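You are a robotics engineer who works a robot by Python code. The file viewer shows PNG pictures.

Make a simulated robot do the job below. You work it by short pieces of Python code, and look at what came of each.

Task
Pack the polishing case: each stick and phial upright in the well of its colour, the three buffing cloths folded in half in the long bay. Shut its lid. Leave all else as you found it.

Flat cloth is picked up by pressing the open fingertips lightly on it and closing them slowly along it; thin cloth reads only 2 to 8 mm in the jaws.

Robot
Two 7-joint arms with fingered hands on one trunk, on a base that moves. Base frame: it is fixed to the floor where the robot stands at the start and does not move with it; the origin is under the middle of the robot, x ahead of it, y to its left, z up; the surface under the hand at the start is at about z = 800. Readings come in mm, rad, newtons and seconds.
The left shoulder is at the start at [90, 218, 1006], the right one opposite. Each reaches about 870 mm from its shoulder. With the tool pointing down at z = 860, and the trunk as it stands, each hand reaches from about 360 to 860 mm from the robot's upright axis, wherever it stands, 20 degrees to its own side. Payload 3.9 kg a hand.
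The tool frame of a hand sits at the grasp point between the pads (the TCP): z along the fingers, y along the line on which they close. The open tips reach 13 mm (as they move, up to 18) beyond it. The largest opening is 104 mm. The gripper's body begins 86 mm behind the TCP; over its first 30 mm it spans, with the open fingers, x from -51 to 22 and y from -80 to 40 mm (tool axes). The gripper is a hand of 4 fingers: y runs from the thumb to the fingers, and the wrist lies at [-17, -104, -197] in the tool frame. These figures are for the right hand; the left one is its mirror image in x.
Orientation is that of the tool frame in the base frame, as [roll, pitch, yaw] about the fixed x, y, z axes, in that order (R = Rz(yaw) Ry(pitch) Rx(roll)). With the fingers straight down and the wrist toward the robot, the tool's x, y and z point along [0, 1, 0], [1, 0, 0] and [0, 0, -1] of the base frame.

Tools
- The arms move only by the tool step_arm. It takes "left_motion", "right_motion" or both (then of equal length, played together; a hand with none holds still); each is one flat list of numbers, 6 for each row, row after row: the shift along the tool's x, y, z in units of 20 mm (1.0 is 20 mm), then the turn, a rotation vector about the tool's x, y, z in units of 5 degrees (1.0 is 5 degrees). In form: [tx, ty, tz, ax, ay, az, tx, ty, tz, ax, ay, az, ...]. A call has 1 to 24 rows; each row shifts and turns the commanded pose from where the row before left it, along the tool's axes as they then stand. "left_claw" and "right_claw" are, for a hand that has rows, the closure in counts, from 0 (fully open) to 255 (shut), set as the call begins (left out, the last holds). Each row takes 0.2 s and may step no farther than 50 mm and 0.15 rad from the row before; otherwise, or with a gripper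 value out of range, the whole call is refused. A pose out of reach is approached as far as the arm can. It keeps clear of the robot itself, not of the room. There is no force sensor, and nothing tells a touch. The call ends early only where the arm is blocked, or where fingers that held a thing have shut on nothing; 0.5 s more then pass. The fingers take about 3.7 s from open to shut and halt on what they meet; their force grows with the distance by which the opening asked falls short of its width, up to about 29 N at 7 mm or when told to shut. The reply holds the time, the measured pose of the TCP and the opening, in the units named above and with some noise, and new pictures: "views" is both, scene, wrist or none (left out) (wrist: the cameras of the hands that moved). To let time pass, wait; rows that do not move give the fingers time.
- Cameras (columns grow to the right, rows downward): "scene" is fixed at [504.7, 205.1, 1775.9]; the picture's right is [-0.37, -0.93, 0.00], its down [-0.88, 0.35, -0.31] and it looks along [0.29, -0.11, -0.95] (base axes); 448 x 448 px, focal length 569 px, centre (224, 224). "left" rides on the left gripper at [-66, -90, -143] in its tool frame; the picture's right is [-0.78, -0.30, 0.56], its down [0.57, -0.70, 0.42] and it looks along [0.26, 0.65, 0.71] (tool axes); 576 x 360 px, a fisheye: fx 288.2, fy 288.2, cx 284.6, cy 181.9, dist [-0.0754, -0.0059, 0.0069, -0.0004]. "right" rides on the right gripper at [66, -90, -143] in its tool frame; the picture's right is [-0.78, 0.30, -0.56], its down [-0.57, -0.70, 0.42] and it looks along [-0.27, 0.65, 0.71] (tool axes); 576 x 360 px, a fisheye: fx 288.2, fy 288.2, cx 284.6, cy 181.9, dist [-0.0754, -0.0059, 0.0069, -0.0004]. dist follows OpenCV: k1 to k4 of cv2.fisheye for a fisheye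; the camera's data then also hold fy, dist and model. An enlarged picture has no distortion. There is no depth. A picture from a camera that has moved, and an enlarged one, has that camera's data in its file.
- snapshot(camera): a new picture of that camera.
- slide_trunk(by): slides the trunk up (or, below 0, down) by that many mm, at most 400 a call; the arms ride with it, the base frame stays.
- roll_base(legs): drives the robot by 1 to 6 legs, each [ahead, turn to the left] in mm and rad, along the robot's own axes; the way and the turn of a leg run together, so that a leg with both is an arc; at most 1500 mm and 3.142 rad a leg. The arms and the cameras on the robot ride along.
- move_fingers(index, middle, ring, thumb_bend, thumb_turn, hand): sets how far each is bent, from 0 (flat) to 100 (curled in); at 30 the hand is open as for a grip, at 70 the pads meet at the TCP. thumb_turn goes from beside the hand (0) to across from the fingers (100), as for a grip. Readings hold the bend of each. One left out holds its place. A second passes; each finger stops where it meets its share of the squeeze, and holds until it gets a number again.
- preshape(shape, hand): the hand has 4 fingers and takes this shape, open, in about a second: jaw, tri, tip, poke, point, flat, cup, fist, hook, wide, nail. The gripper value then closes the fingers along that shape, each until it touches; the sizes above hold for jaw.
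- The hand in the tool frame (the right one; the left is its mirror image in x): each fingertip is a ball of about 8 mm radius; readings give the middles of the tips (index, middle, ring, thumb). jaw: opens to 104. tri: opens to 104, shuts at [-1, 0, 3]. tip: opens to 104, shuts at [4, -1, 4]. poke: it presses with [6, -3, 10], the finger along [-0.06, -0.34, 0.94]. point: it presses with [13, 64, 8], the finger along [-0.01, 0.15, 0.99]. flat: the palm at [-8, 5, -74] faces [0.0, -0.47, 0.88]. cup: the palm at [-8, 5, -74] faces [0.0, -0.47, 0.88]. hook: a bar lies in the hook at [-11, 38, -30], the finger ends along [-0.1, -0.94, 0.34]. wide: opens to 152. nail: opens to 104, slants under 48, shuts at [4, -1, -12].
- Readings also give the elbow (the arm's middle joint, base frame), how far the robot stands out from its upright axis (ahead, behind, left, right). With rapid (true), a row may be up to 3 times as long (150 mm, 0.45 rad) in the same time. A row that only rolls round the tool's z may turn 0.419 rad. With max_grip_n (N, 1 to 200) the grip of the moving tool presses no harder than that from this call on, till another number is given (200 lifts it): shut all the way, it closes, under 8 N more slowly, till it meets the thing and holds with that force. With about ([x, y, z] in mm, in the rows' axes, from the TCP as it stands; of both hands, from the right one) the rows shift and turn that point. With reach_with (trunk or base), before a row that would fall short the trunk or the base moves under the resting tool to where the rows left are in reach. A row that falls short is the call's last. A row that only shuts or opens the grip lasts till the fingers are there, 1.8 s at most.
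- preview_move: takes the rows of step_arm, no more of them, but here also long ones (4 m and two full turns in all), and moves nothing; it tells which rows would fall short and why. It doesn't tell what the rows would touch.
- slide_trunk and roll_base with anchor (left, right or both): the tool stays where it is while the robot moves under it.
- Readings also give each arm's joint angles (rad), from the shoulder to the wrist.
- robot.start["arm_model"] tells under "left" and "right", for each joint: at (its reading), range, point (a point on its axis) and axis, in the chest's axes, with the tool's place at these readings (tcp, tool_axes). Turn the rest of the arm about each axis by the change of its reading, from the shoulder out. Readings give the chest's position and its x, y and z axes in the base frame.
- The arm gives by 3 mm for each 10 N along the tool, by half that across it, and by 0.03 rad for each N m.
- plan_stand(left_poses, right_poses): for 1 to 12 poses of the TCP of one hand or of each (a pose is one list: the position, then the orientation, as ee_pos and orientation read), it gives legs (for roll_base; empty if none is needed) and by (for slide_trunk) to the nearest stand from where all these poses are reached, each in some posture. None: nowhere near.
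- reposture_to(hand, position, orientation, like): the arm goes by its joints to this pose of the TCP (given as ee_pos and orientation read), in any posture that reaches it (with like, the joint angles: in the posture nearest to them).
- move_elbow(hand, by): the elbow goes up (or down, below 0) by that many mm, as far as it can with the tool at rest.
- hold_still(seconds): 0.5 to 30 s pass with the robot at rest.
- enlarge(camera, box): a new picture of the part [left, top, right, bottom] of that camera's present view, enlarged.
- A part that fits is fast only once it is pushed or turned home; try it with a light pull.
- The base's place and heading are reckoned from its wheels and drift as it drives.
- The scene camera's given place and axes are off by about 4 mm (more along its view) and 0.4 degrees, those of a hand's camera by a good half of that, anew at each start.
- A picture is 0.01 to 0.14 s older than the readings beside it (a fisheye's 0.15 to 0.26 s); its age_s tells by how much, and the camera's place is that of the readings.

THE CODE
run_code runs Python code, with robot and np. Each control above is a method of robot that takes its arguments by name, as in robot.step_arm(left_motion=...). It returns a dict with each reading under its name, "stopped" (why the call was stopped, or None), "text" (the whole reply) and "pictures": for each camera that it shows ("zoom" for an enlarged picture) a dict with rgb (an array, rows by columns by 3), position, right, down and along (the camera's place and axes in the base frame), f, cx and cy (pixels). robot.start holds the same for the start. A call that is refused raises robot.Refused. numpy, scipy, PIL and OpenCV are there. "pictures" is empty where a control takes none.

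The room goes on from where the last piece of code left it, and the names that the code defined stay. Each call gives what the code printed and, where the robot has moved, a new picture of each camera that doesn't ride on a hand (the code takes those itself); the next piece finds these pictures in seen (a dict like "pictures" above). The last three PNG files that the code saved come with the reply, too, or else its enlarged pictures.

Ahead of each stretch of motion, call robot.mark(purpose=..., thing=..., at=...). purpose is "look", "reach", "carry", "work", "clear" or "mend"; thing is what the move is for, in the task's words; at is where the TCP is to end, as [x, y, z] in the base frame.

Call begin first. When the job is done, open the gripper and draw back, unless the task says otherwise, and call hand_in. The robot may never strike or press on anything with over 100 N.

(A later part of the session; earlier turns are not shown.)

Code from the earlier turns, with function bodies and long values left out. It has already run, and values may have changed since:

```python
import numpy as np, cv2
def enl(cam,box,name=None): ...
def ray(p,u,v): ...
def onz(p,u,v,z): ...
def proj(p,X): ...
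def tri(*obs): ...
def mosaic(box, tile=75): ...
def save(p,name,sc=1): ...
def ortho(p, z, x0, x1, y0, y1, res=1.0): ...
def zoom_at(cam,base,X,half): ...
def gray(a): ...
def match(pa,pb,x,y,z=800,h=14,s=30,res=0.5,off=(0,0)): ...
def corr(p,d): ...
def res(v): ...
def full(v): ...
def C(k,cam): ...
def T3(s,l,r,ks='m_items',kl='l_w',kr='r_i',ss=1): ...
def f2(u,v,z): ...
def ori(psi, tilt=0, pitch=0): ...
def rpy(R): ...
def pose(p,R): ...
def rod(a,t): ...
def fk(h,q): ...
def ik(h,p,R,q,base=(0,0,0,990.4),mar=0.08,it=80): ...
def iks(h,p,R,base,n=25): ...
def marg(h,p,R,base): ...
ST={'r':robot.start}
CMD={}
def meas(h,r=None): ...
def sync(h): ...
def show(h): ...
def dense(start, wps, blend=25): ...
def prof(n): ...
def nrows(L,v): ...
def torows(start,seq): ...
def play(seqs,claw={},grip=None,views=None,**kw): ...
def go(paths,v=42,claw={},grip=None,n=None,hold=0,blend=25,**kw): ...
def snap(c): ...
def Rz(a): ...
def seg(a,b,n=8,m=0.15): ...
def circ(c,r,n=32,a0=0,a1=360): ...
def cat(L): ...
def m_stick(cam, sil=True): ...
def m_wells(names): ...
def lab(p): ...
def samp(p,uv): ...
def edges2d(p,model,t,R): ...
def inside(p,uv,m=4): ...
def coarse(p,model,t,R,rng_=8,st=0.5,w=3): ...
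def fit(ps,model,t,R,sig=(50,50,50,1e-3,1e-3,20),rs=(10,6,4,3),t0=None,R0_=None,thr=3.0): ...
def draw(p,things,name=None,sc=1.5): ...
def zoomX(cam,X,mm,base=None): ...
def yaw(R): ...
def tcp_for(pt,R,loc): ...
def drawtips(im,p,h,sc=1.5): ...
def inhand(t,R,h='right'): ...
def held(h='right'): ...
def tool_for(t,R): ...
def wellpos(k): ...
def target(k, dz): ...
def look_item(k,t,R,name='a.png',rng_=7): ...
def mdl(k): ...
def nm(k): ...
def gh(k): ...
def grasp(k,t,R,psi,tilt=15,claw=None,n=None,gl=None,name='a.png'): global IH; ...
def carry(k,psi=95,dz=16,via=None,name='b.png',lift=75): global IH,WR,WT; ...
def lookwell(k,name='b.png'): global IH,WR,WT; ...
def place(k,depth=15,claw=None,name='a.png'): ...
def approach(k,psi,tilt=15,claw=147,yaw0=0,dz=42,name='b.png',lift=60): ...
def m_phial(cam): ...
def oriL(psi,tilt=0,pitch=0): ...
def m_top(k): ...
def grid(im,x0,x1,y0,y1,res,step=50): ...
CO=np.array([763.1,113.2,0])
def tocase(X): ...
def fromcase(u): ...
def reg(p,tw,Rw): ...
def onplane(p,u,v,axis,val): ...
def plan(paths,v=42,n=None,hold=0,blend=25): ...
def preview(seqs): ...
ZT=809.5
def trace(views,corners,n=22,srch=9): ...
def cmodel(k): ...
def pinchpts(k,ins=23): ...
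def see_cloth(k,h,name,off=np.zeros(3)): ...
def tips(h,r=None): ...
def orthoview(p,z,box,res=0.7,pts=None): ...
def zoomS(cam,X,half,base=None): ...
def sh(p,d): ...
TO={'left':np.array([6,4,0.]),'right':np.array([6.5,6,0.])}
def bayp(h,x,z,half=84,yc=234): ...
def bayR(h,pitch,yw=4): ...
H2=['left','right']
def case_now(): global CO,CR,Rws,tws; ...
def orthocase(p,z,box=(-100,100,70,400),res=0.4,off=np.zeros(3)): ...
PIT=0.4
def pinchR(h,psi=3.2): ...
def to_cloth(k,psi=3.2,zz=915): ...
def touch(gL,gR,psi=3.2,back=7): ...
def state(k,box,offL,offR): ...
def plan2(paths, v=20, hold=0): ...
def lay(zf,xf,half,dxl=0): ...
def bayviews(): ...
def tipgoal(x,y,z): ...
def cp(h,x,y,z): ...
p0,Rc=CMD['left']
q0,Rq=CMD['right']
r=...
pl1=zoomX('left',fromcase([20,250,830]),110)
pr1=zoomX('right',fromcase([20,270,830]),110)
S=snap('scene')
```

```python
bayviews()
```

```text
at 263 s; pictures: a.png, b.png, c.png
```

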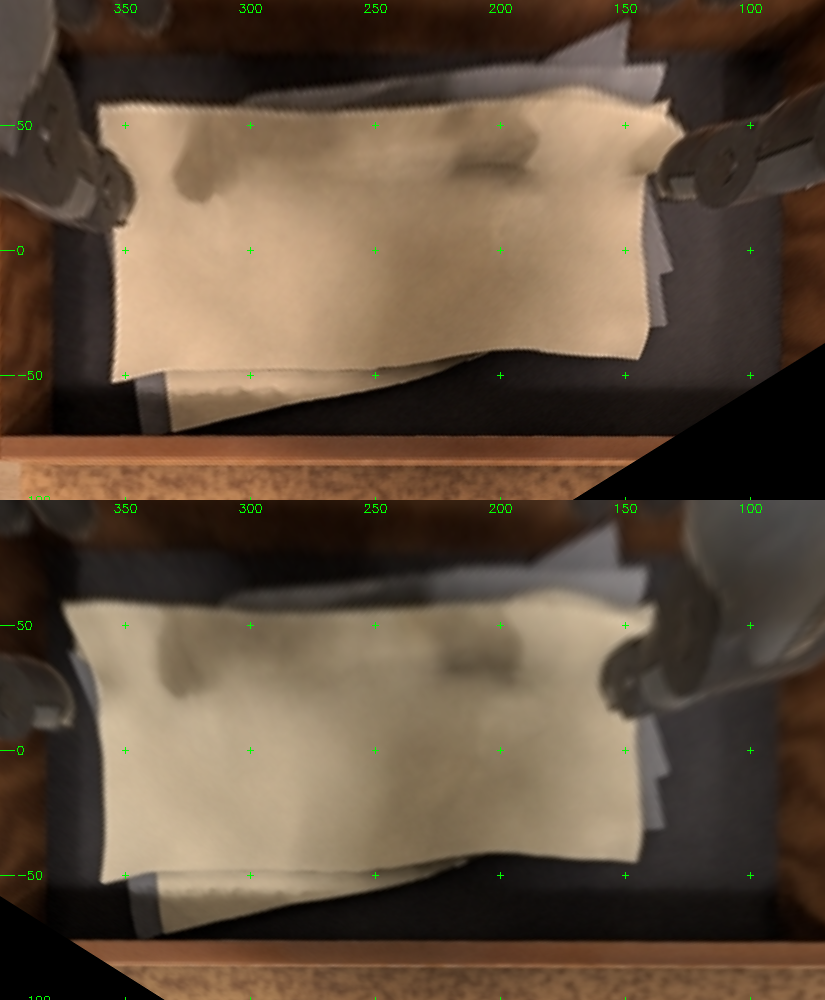

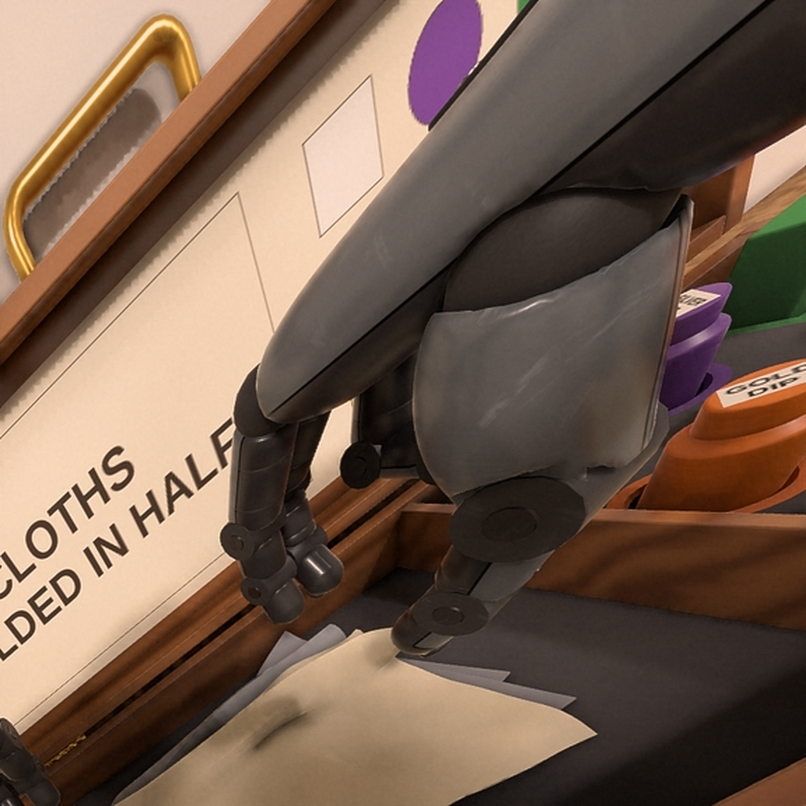

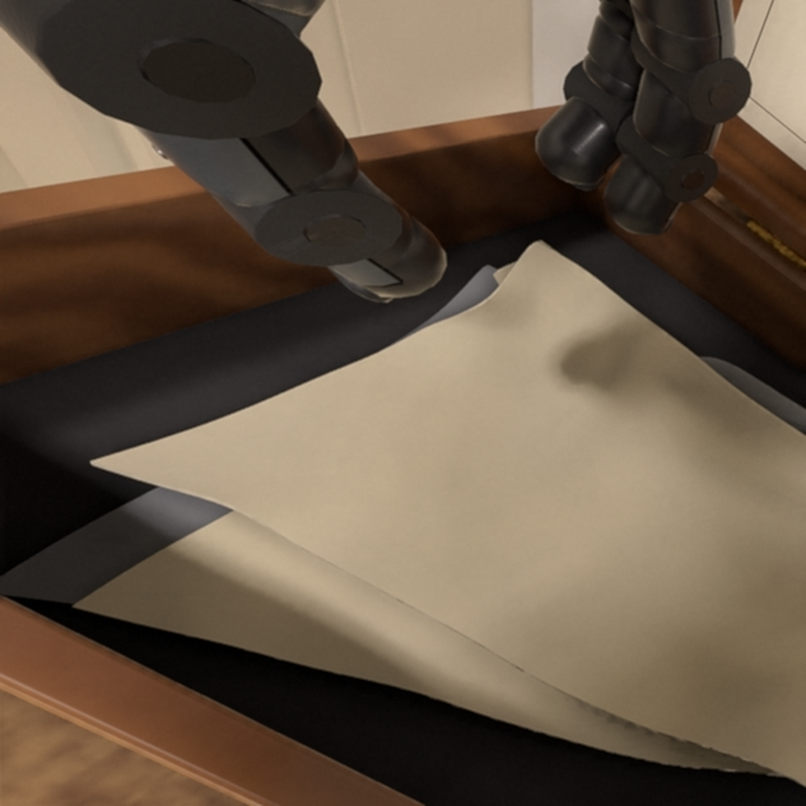

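```python
robot.mark(purpose='mend',thing='beige buffing cloth',at=list(map(float,cp('right',27,175,835))))
r=go({'left':[(cp('left',28,337,858),bayR('left',8)),(cp('left',30,337,834),bayR('left',8))],
      'right':[(cp('right',26,175,858),bayR('right',8)),(cp('right',27,175,835),bayR('right',8))]},v=14,blend=10,hold=2)
for h in H2: print(h,np.array([tocase(t-TO[h]) for t in tips(h)]))
save(zoomX('left',fromcase([25,170,825]),50),'a.png',1.3)
save(zoomX('right',fromcase([25,335,825]),50),'b.png',1.3)
save(np.hstack([zoomX('left',fromcase([25,335,825]),50)['rgb'],zoomX('right',fromcase([25,175,825]),50)['rgb']]),'c.png',1.1)
```

```text
left t 264.5 pos [772.5 453.2 856.5] err [-3.34 -1.23 22.5 ] rot [-0.   -0.11  0.05] w 31.3 q [ 0.92  0.98 -1.12  1.24  1.1  -0.53  0.44] elbow [298.9, 459.0, 1118.2]  
right t 264.5 pos [785.3 294.  862.7] err [-2.99 -0.85 27.7 ] rot [0.09 0.19 0.3 ] w 34.1 q [ 1.45 -0.24 -1.83  0.35  1.08 -0.78  1.38] elbow [429.0, -2.9, 1122.9]  
left [[ 51.8  325.08 856.68]
 [ 53.03 345.05 856.35]
 [  1.39 338.23 850.16]]
right [[ 48.25 185.27 862.54]
 [ 50.   165.37 861.44]
 [ -1.16 172.71 856.31]]
at 264 s; pictures: scene, a.png, b.png, c.png
```

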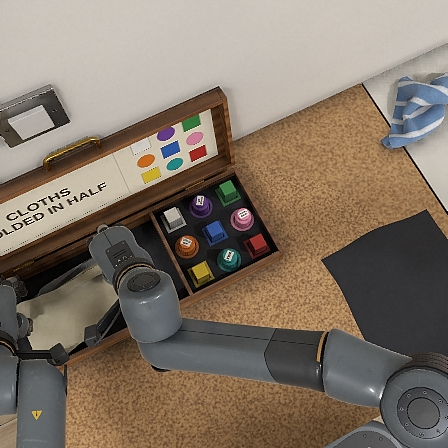

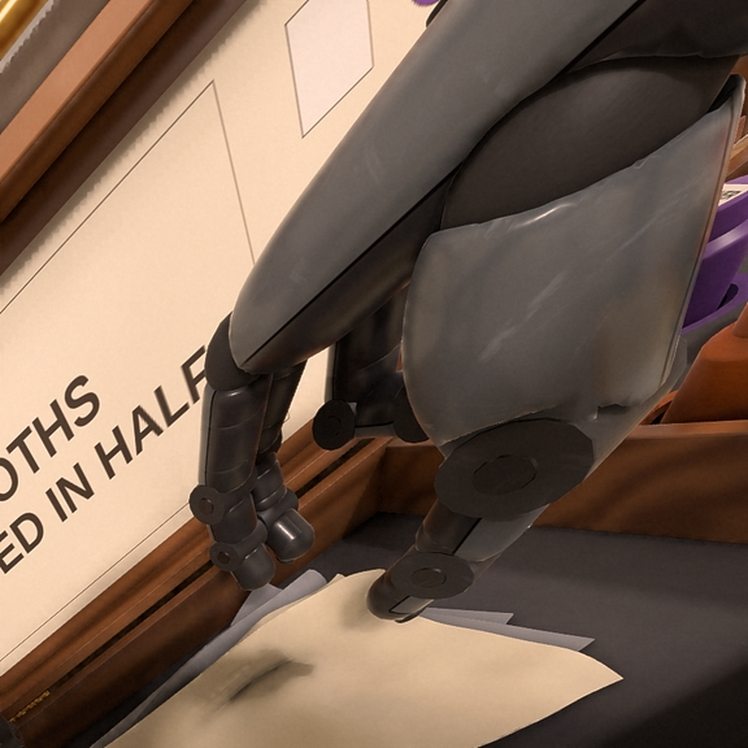

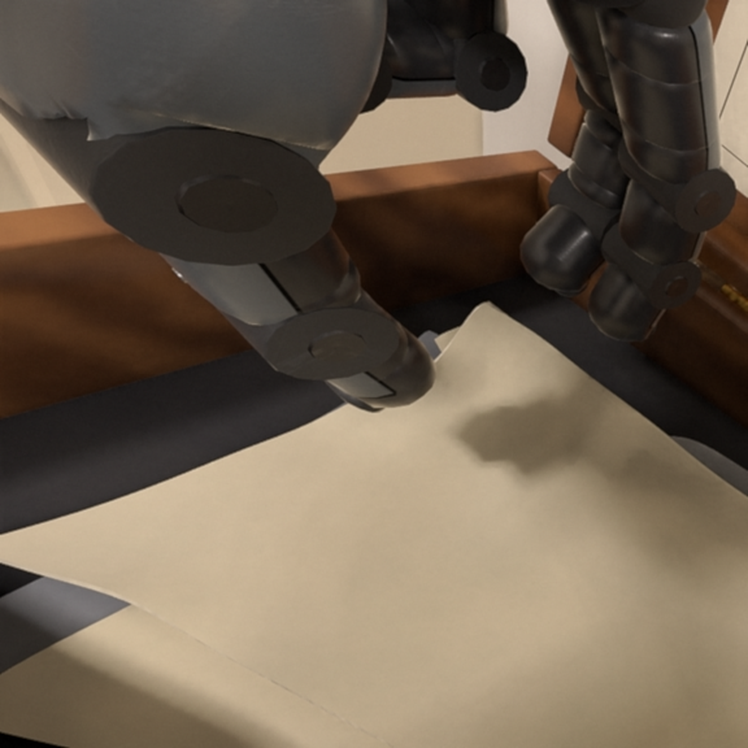

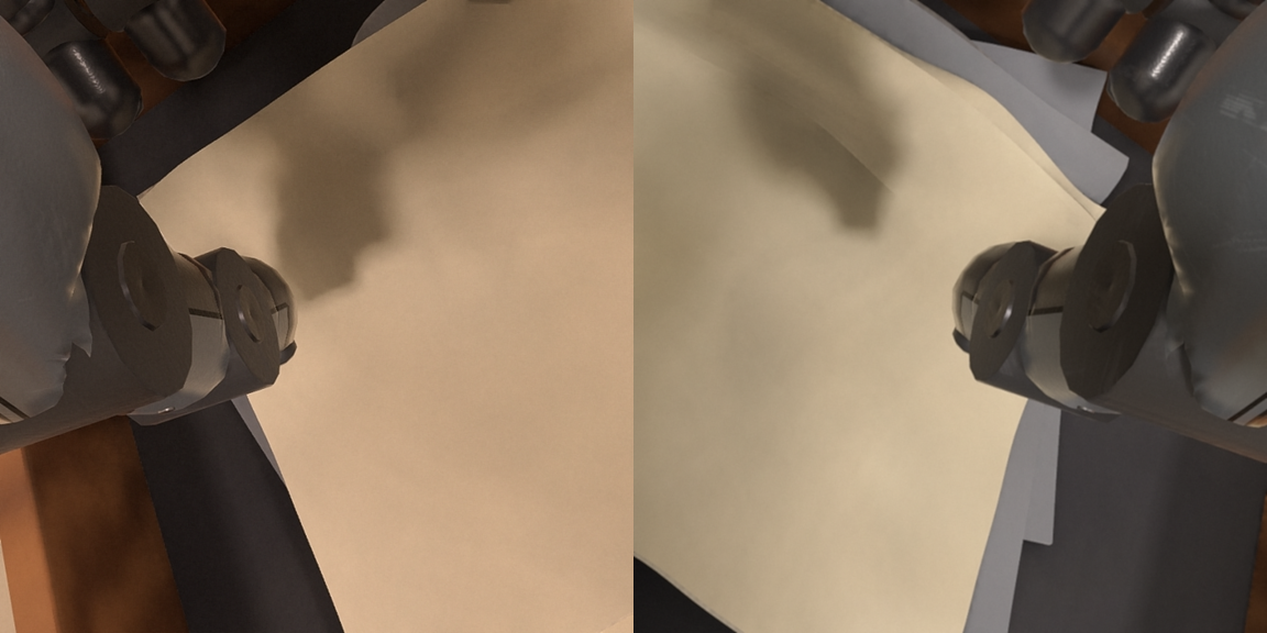

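```python
_play0=play
def play(seqs,claw={},grip=None,views=None,**kw):
    n=len(list(seqs.values())[0])
    for a in range(0,n,24):
        args=dict(kw)
        for h,seq in seqs.items():
            part=seq[a:a+24]; args[h+'_motion']=[float(x) for r_ in torows(CMD[h],part) for x in r_]
            if h in claw and claw[h] is not None: args[h+'_claw']=int(claw[h])
        if grip: args['max_grip_n']=grip
        if views: args['views']=views
        r=robot.step_arm(**args); ST['r']=r
        for h,seq in seqs.items(): CMD[h]=seq[a:a+24][-1]
        short=[l for l in r['text'].split('\n') if 'out of reach' in l]
        if r['stopped'] or short:
            for h in seqs: show(h)
            print(short, r['stopped'])
            for h in seqs: sync(h)
            raise RuntimeError('stopped')
    for h in seqs: show(h)
    return r
for h in H2: sync(h)
robot.mark(purpose='mend',thing='beige buffing cloth',at=list(map(float,cp('right',27,175,835))))
r=robot.slide_trunk(by=-35,anchor='both'); ST['r']=r; print(r['text'][:1500])
for h in H2: show(h); sync(h)
sq=plan({'left':[(cp('left',31,337,833),bayR('left',6))],'right':[(cp('right',28,175,835),bayR('right',6))]},v=10,hold=2)
print(preview(sq))
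```

```text
time_s: 265.6
left_ee_pos: [773.2, 453.5, 857.8]
left_orientation: [3.0, 0.035, 1.589]
left_width: 31.3
left_shape: tri
left_bend: [57.0, 57.0, 95.0, 59.0, 100.0]
left_fingertips: [[-9.1, 25.7, 3.8], [10.9, 25.5, 3.4], [30.2, -7.1, -54.5], [0.5, -25.9, 2.7]]
left_joint angles: [0.963, 1.04, -1.114, 1.307, 1.127, -0.585, 0.449]
left_elbow: [295.2, 466.9, 1102.0]
right_ee_pos: [786.1, 293.6, 863.6]
right_orientation: [3.005, -0.033, 1.731]
right_width: 34.1
right_shape: tri
right_bend: [57.0, 57.0, 95.0, 57.0, 100.0]
right_fingertips: [[9.1, 24.7, 3.9], [-10.9, 25.0, 4.3], [-30.5, -6.3, -53.6], [-0.2, -25.8, 2.9]]
right_joint angles: [1.52, -0.066, -1.747, 0.641, 0.99, -0.881, 1.475]
right_elbow: [463.1, -30.8, 1119.9]
trunk travel left (down, up): [-610.0, 330.0]
robot x, y, heading: [100.1, -3.7, 0.202]
stands out: [810.0, 240.0, 490.0, 300.0]
chest position: [101.7, -5.1, 1157.8]
chest axes: [[0.9797, 0.2006, -0.0002], [-0.2006, 0.9797, 0.0], [0.0002, 0.0, 1.0]]
left t 265.6 pos [773.2 453.5 857.8] err [0.7 0.3 1.3] rot [0. 0. 0.] w 31.3 q [ 0.96  1.04 -1.11  1.31  1.13 -0.58  0.45] elbow [295.2, 466.9, 1102.0]  
right t 265.6 pos [786.1 293.6 863.6] err [ 0.8 -0.4  0.9] rot [-0.23 -0.04 -0.11] w 34.1 q [ 1.52 -0.07 -1.75  0.64  0.99 -0.88  1.48] elbow [463.1, -30.8, 1119.9]  
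right hand would fall short: row 4 (row 4: the arm would meet the robot's body; short by 7.0 mm and 0.0 rad; the last pose is in reach with the trunk moved by -50.0 mm; with reach_with the robot looks for a place from which the rows are in reach)
left fingertips at the last pose, as now bent (base frame): [[802.0, 446.0, 831.0], [801.0, 466.0, 830.0], [763.0, 486.0, 884.0], [751.0, 454.0, 827.0]]
right fingertips at the last pose, as now bent (base frame): [[812.0, 308.0, 833.0], [816.0, 288.0, 833.0], [781.0, 262.0, 886.0], [764.0, 292.0, 828.0]]
at 266 s; pictures: scene
```

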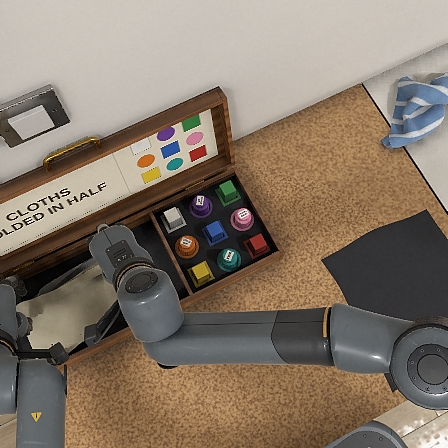

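```python
for pi in [8,10,12]:
  for yw in [4,8,12]:
    sq=plan({'left':[(cp('left',31,337,833),bayR('left',8))],'right':[(cp('right',28,175,835),bayR('right',pi,yw))]},v=10,hold=2)
    print(pi,yw,preview(sq)[:170].split('\n')[0])
```

```text
8 4 right hand would fall short: row 5 (row 5: the arm would meet the robot's body; short by 3.0 mm and 0.0 rad; the last pose is in reach with the trunk moved by -50.0 mm; w
8 8 every row is in reach
8 12 every row is in reach
10 4 every row is in reach
10 8 every row is in reach
10 12 every row is in reach
12 4 every row is in reach
12 8 every row is in reach
12 12 every row is in reach
at 266 s; pictures: scene
```

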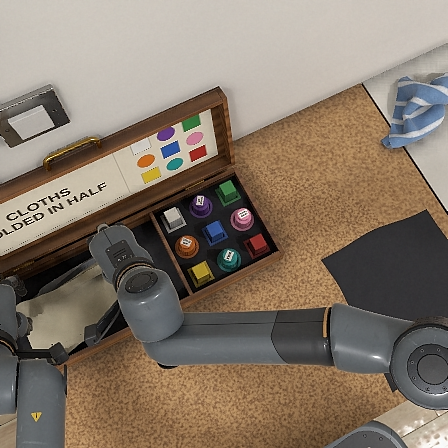

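```python
r=go({'left':[(cp('left',31,337,835),bayR('left',6))],'right':[(cp('right',28,175,834.5),bayR('right',8,8))]},v=10,hold=2)
for h in H2: print(h,np.array([tocase(t-TO[h]) for t in tips(h)]))
save(zoomX('left',fromcase([25,170,825]),50),'a.png',1.3)
save(zoomX('right',fromcase([25,335,825]),50),'b.png',1.3)
save(np.hstack([zoomX('left',fromcase([25,335,825]),50)['rgb'],zoomX('right',fromcase([25,175,825]),50)['rgb']]),'c.png',1.1)
```

```text
left t 267.3 pos [776.3 455.1 833.9] err [-0.53  0.57 -1.1 ] rot [ 0.23 -0.22  0.11] w 31.3 q [ 0.97  0.98 -1.13  1.22  1.16 -0.59  0.39] elbow [307.0, 456.2, 1093.1]  
right t 267.3 pos [789.3 295.6 834.1] err [ 0.02  0.66 -0.4 ] rot [ 0.11 -0.21 -0.22] w 34.1 q [ 1.48 -0.14 -1.85  0.51  1.06 -0.75  1.41] elbow [450.0, -20.9, 1101.9]  
left [[ 55.75 326.62 833.19]
 [ 56.97 346.59 832.95]
 [  5.16 339.81 828.4 ]]
right [[ 51.68 187.95 834.1 ]
 [ 54.64 168.19 833.03]
 [  3.17 172.42 827.53]]
at 267 s; pictures: scene, a.png, b.png, c.png
```

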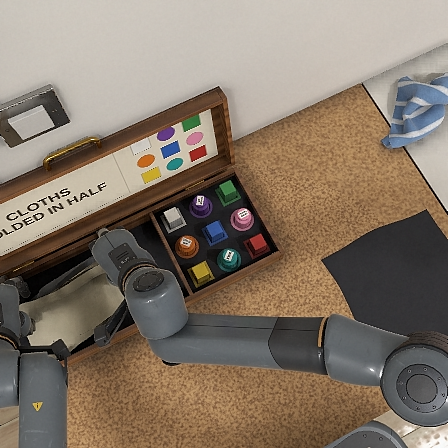

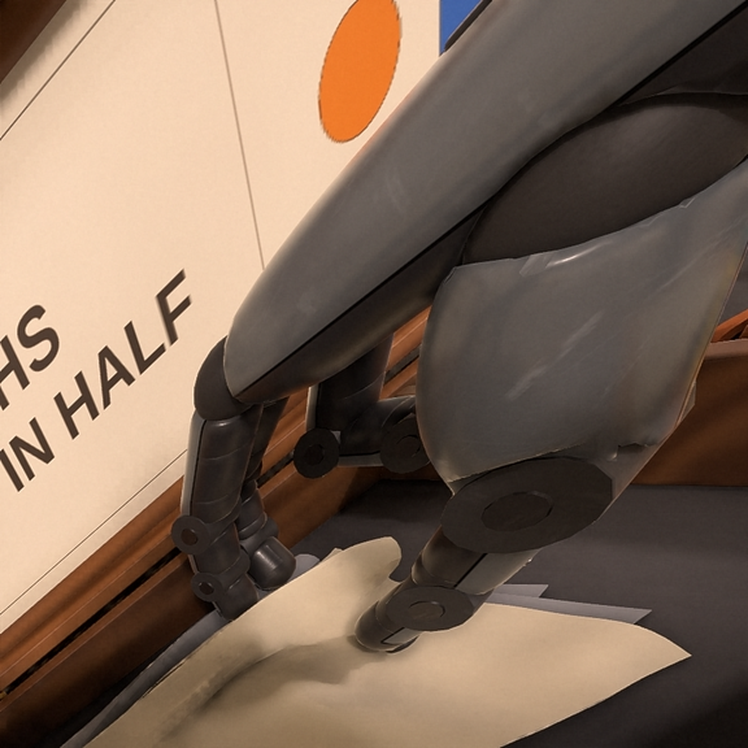

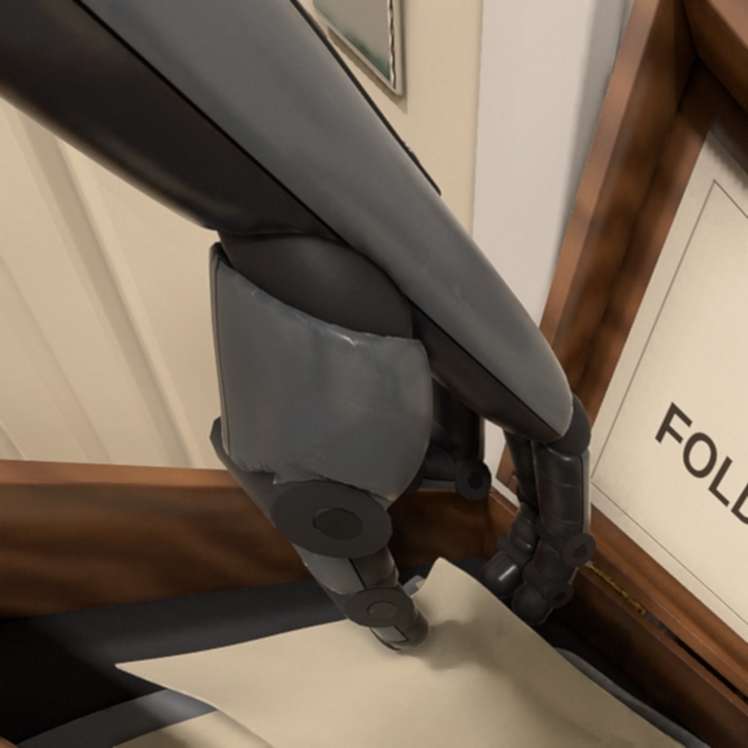

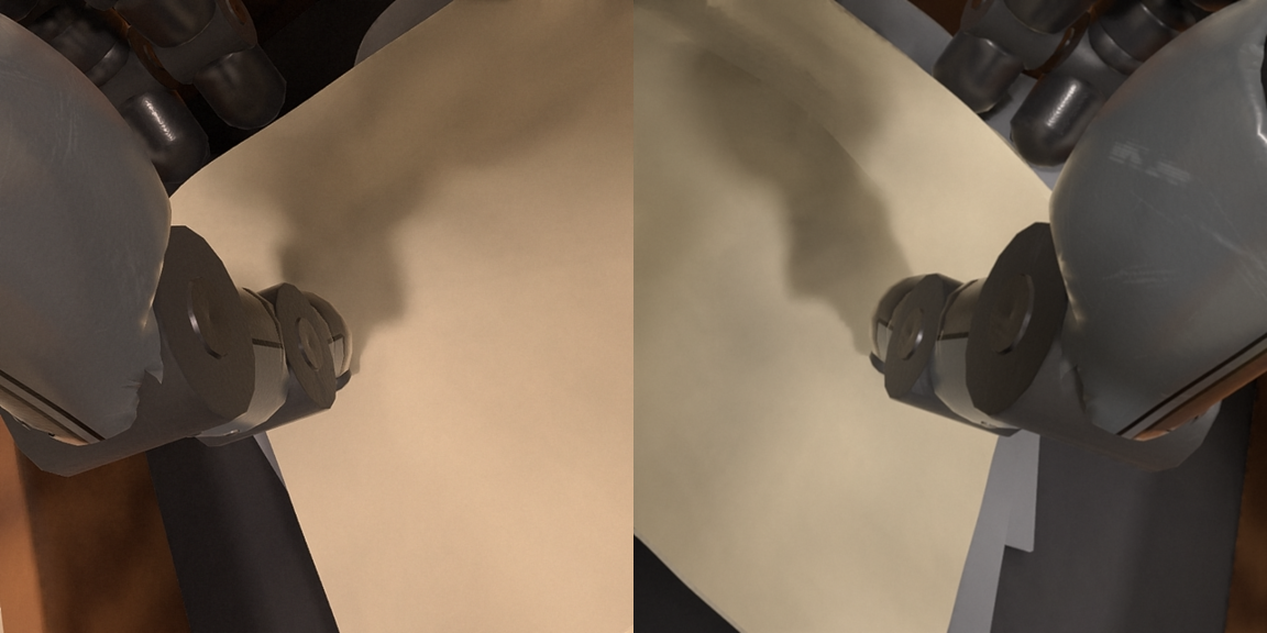

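```python
robot.mark(purpose='mend',thing='beige buffing cloth',at=list(map(float,cp('right',22,175,885))))
r=play({h:[CMD[h]]*2 for h in H2},claw={h:255 for h in H2})
try:
    r=go({'left':[(cp('left',24,337,885),bayR('left',8))],'right':[(cp('right',22,176,885),bayR('right',8,6))]},v=14,hold=2)
except RuntimeError as e: print(e)
save(zoomX('left',fromcase([15,170,850]),70),'a.png',1.3)
save(zoomX('right',fromcase([15,335,850]),70),'b.png',1.3)
save(np.hstack([snap('left')['rgb'],snap('right')['rgb']]),'c.png',1.3)
```

```text
left t 270.0 pos [776.2 454.9 834.4] err [-0.63  0.37 -0.6 ] rot [ 0.29 -0.22  0.11] w 0.0 q [ 0.97  0.98 -1.13  1.22  1.16 -0.59  0.39] elbow [307.0, 456.2, 1093.1]  
right t 270.0 pos [789.  295.6 834.1] err [-0.28  0.66 -0.4 ] rot [ 0.11 -0.21 -0.22] w 0.0 q [ 1.48 -0.14 -1.85  0.51  1.06 -0.75  1.41] elbow [450.0, -20.9, 1101.9]  
left t 271.7 pos [769.6 454.  884.1] err [-0.26  0.12 -0.9 ] rot [-0.01  0.4   0.14] w 0.0 q [ 0.98  1.08 -1.08  1.36  1.16 -0.65  0.44] elbow [290.1, 473.1, 1112.1]  
right t 271.7 pos [783.3 295.2 884.3] err [ 0.08 -0.18 -0.7 ] rot [ 0.12 -0.27  0.12] w 0.0 q [ 1.58  0.02 -1.77  0.79  1.   -0.89  1.51] elbow [477.0, -44.8, 1142.0]
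at 272 s; pictures: scene, a.png, b.png, c.png
```

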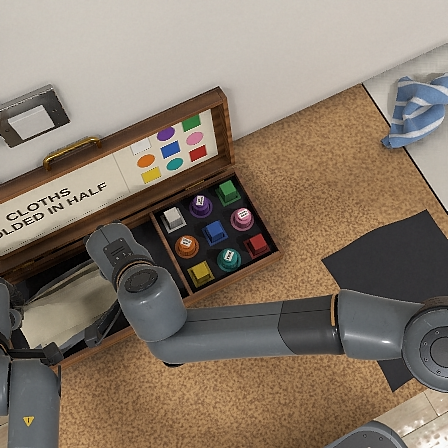

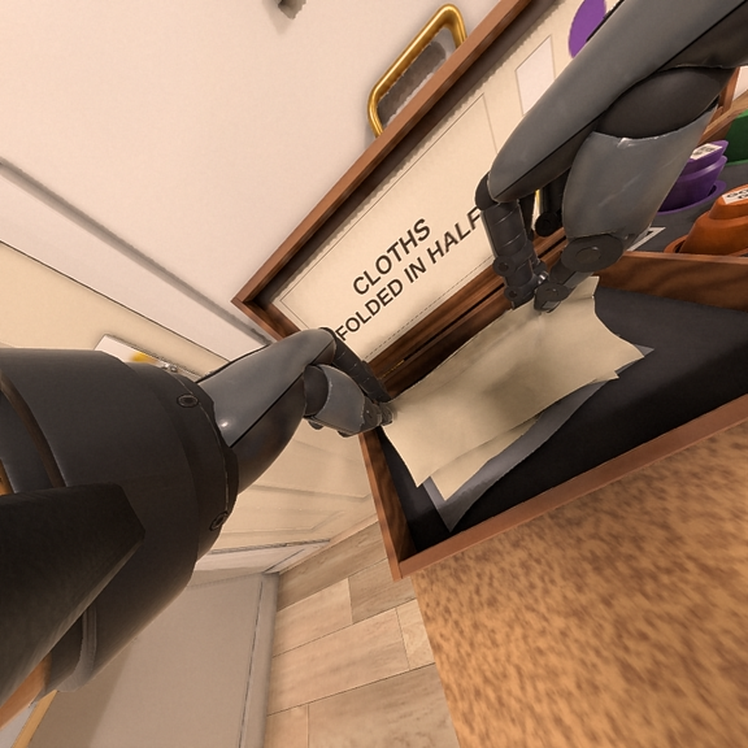

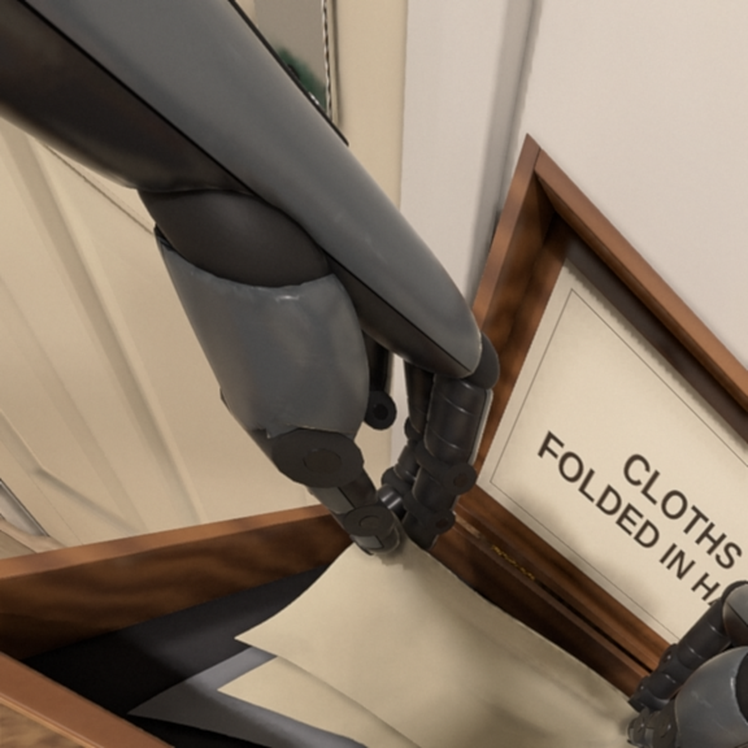

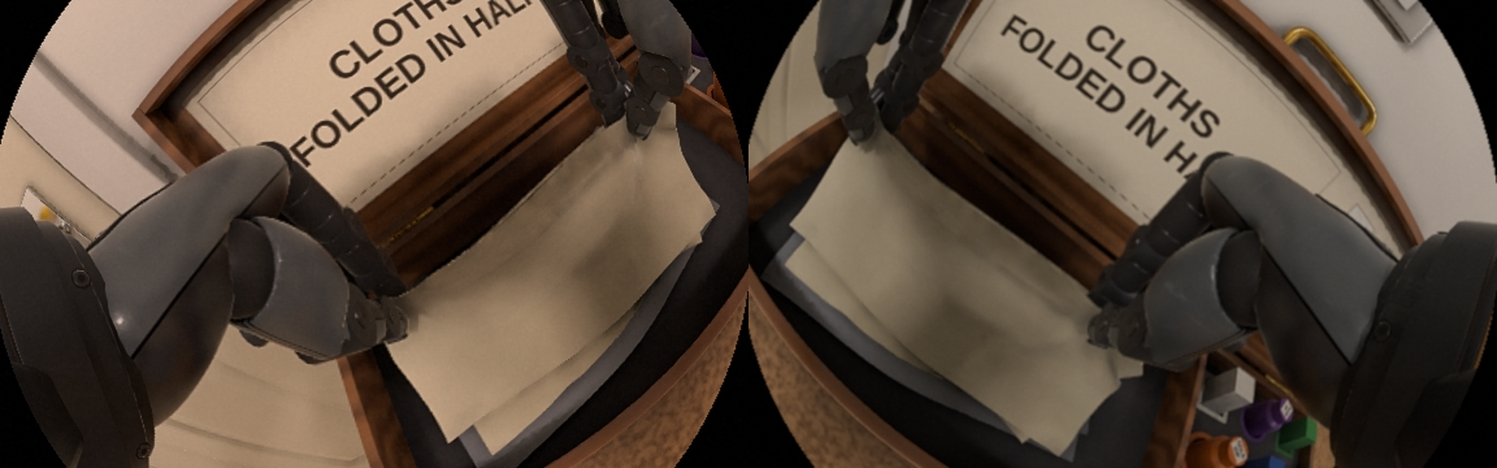

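```python
save(enl('left',[430,30,576,176]),'a.png',1.4)
save(enl('right',[20,60,200,240]),'b.png',1.4)
save(mosaic([0,215,150,365]),'c.png',1)
```

```text
at 272 s; pictures: a.png, b.png, c.png
```

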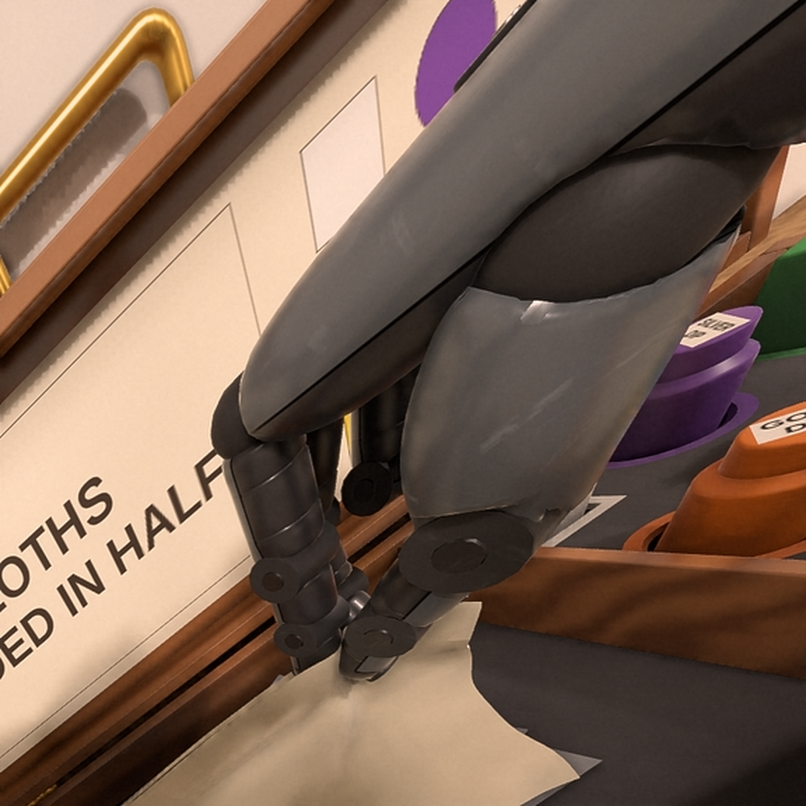

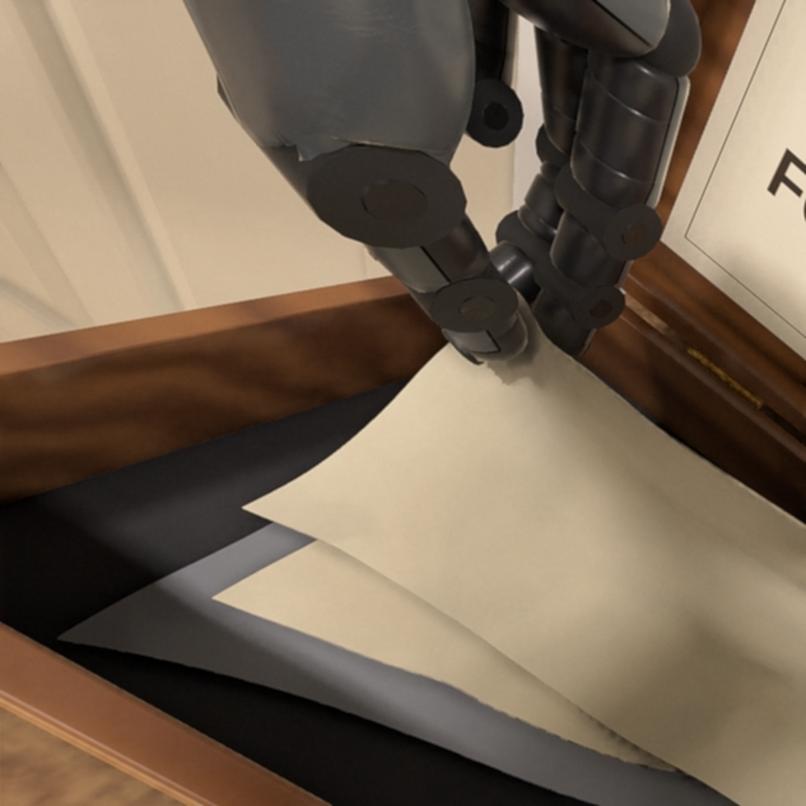

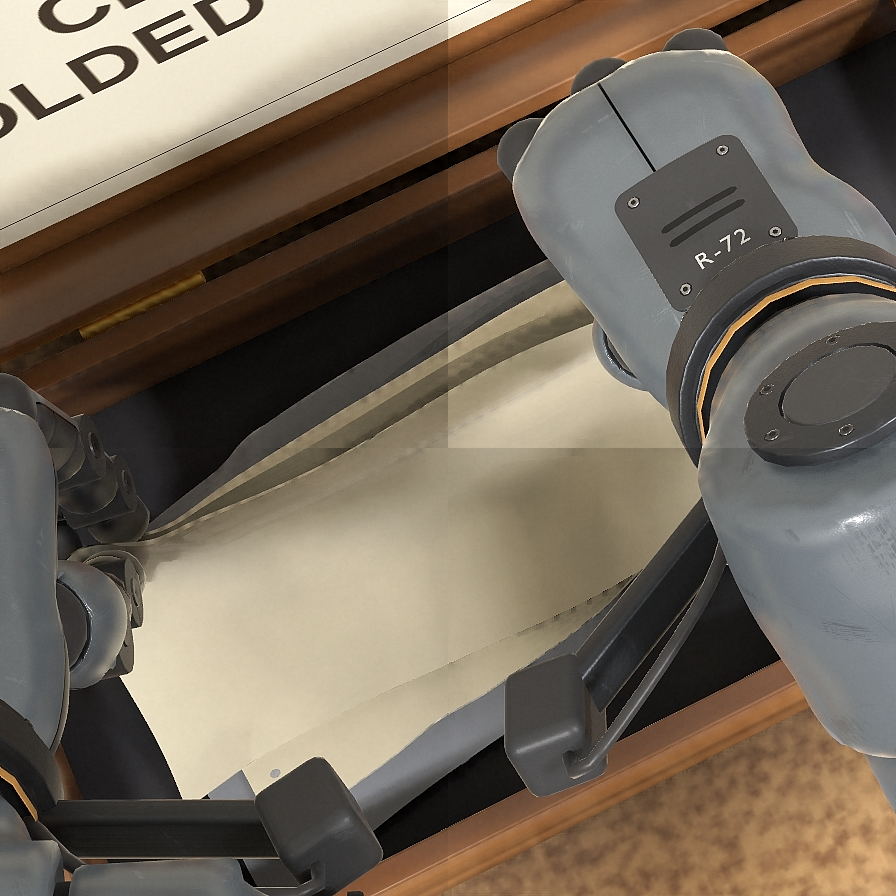

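```python
robot.mark(purpose='mend',thing='beige buffing cloth',at=list(map(float,cp('right',-60,176,1000))))
P={'left':[(cp('left',-5,336,930),bayR('left',8)),(cp('left',-35,335,975),bayR('left',8)),(cp('left',-60,335,1000),bayR('left',8))],
   'right':[(cp('right',-5,176,930),bayR('right',8,5)),(cp('right',-35,176,975),bayR('right',8)),(cp('right',-60,176,1000),bayR('right',8))]}
sq=plan2(P,v=22,hold=3); tx=preview(sq); print(tx[:200]); assert 'every row' in tx
try: r=play(sq)
except RuntimeError as e: print(e)
save(enl('left',[230,40,576,360]),'a.png',1.5)
save(enl('right',[0,40,346,360]),'b.png',1.5)
save(mosaic([0,215,225,440]),'c.png',0.7)
```

```text
every row is in reach
left fingertips at the last pose, as now bent (base frame): [[693.0, 437.0, 995.0], [690.0, 455.0, 996.0], [673.0, 476.0, 1062.0], [678.0, 444.0, 994.0]]
right fingertips at the 
left t 274.2 pos [686.3 443.9 998.8] err [-0.1  -0.24 -1.2 ] rot [-0.01  0.29  0.09] w 0.0 q [ 0.97  1.48 -0.97  1.84  1.25 -0.78  0.59] elbow [206.1, 511.1, 1182.8]  
right t 274.2 pos [700.9 288.1 999. ] err [-0.67  0.28 -1.  ] rot [ 0.1  -0.21 -0.12] w 0.0 q [ 1.81  0.3  -1.66  1.38  1.04 -1.19  1.72] elbow [499.1, -94.9, 1236.0]
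at 275 s; pictures: scene, a.png, b.png, c.png
```

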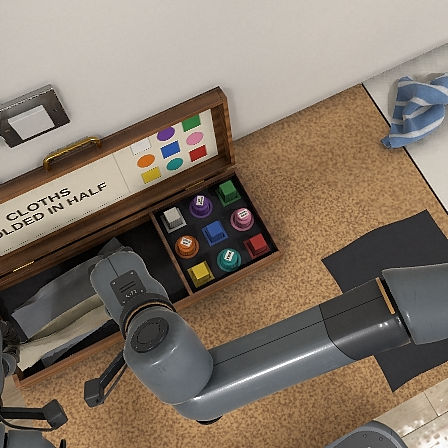

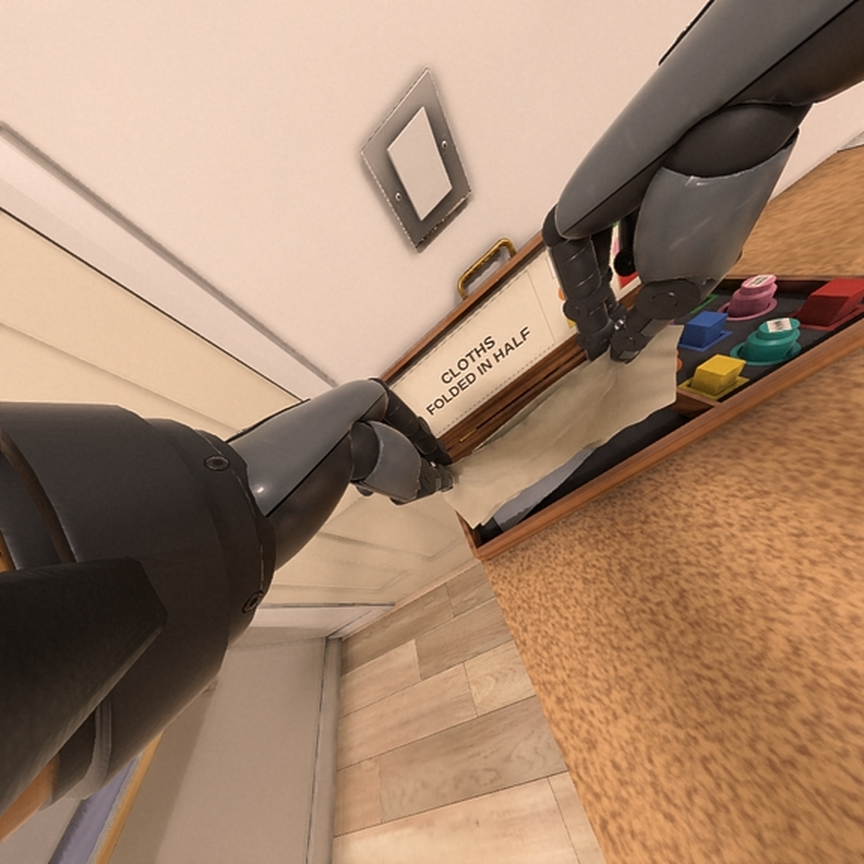

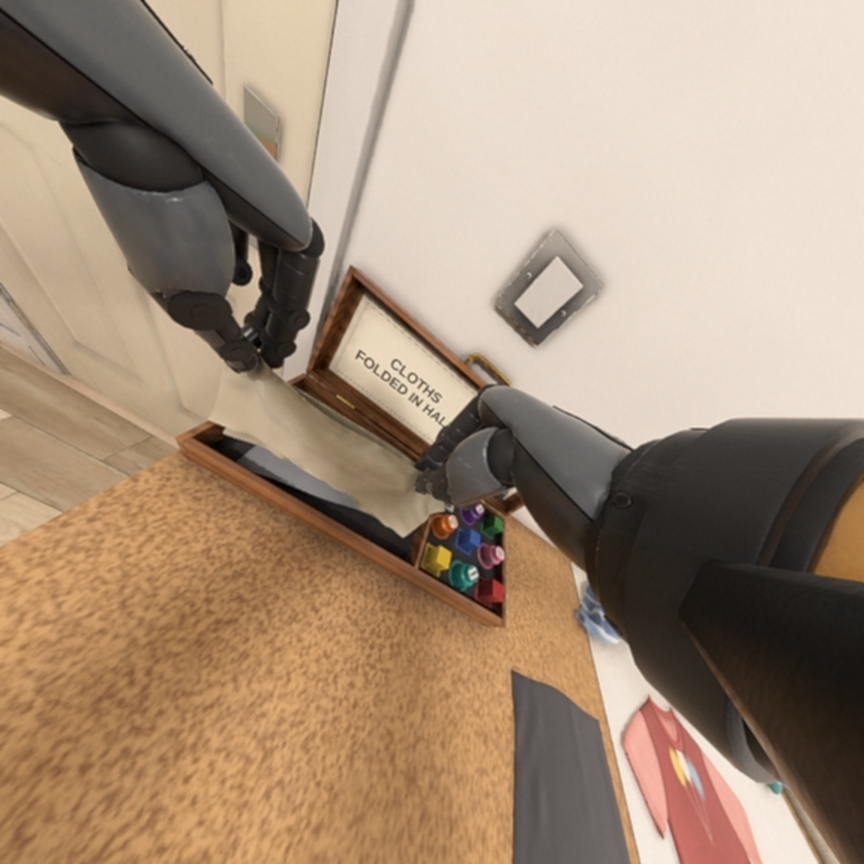

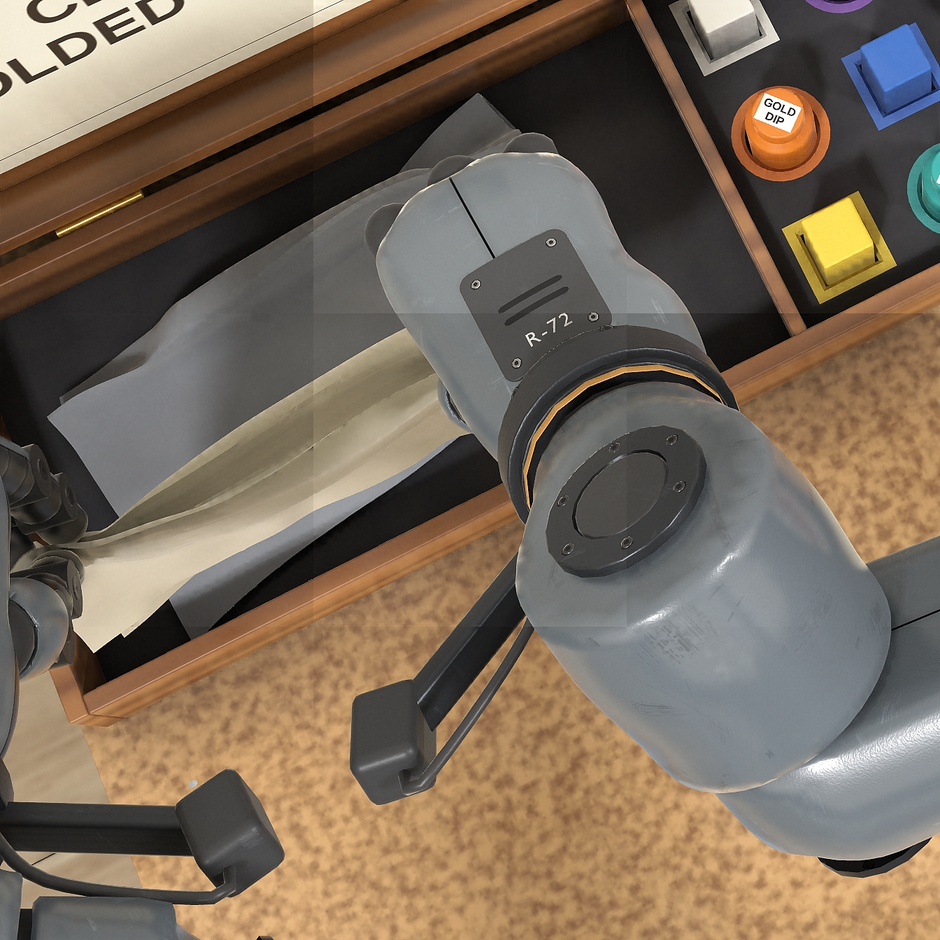

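```python
pl=enl('left',[400,40,560,200]); pl2=enl('left',[270,200,390,320]); pr=enl('right',[30,120,150,240]); pr2=enl('right',[190,230,310,350])
save(np.hstack([pl['rgb'],pl2['rgb']]),'a.png',1.2)
save(np.hstack([pr['rgb'],pr2['rgb']]),'b.png',1.2)
ps=enl('scene',[0,330,75,405]); save(ps,'c.png',1.6)
print(pl['rgb'].shape,pl2['rgb'].shape)
```

```text
(576, 576, 3) (576, 576, 3)
at 275 s; pictures: a.png, b.png, c.png
```

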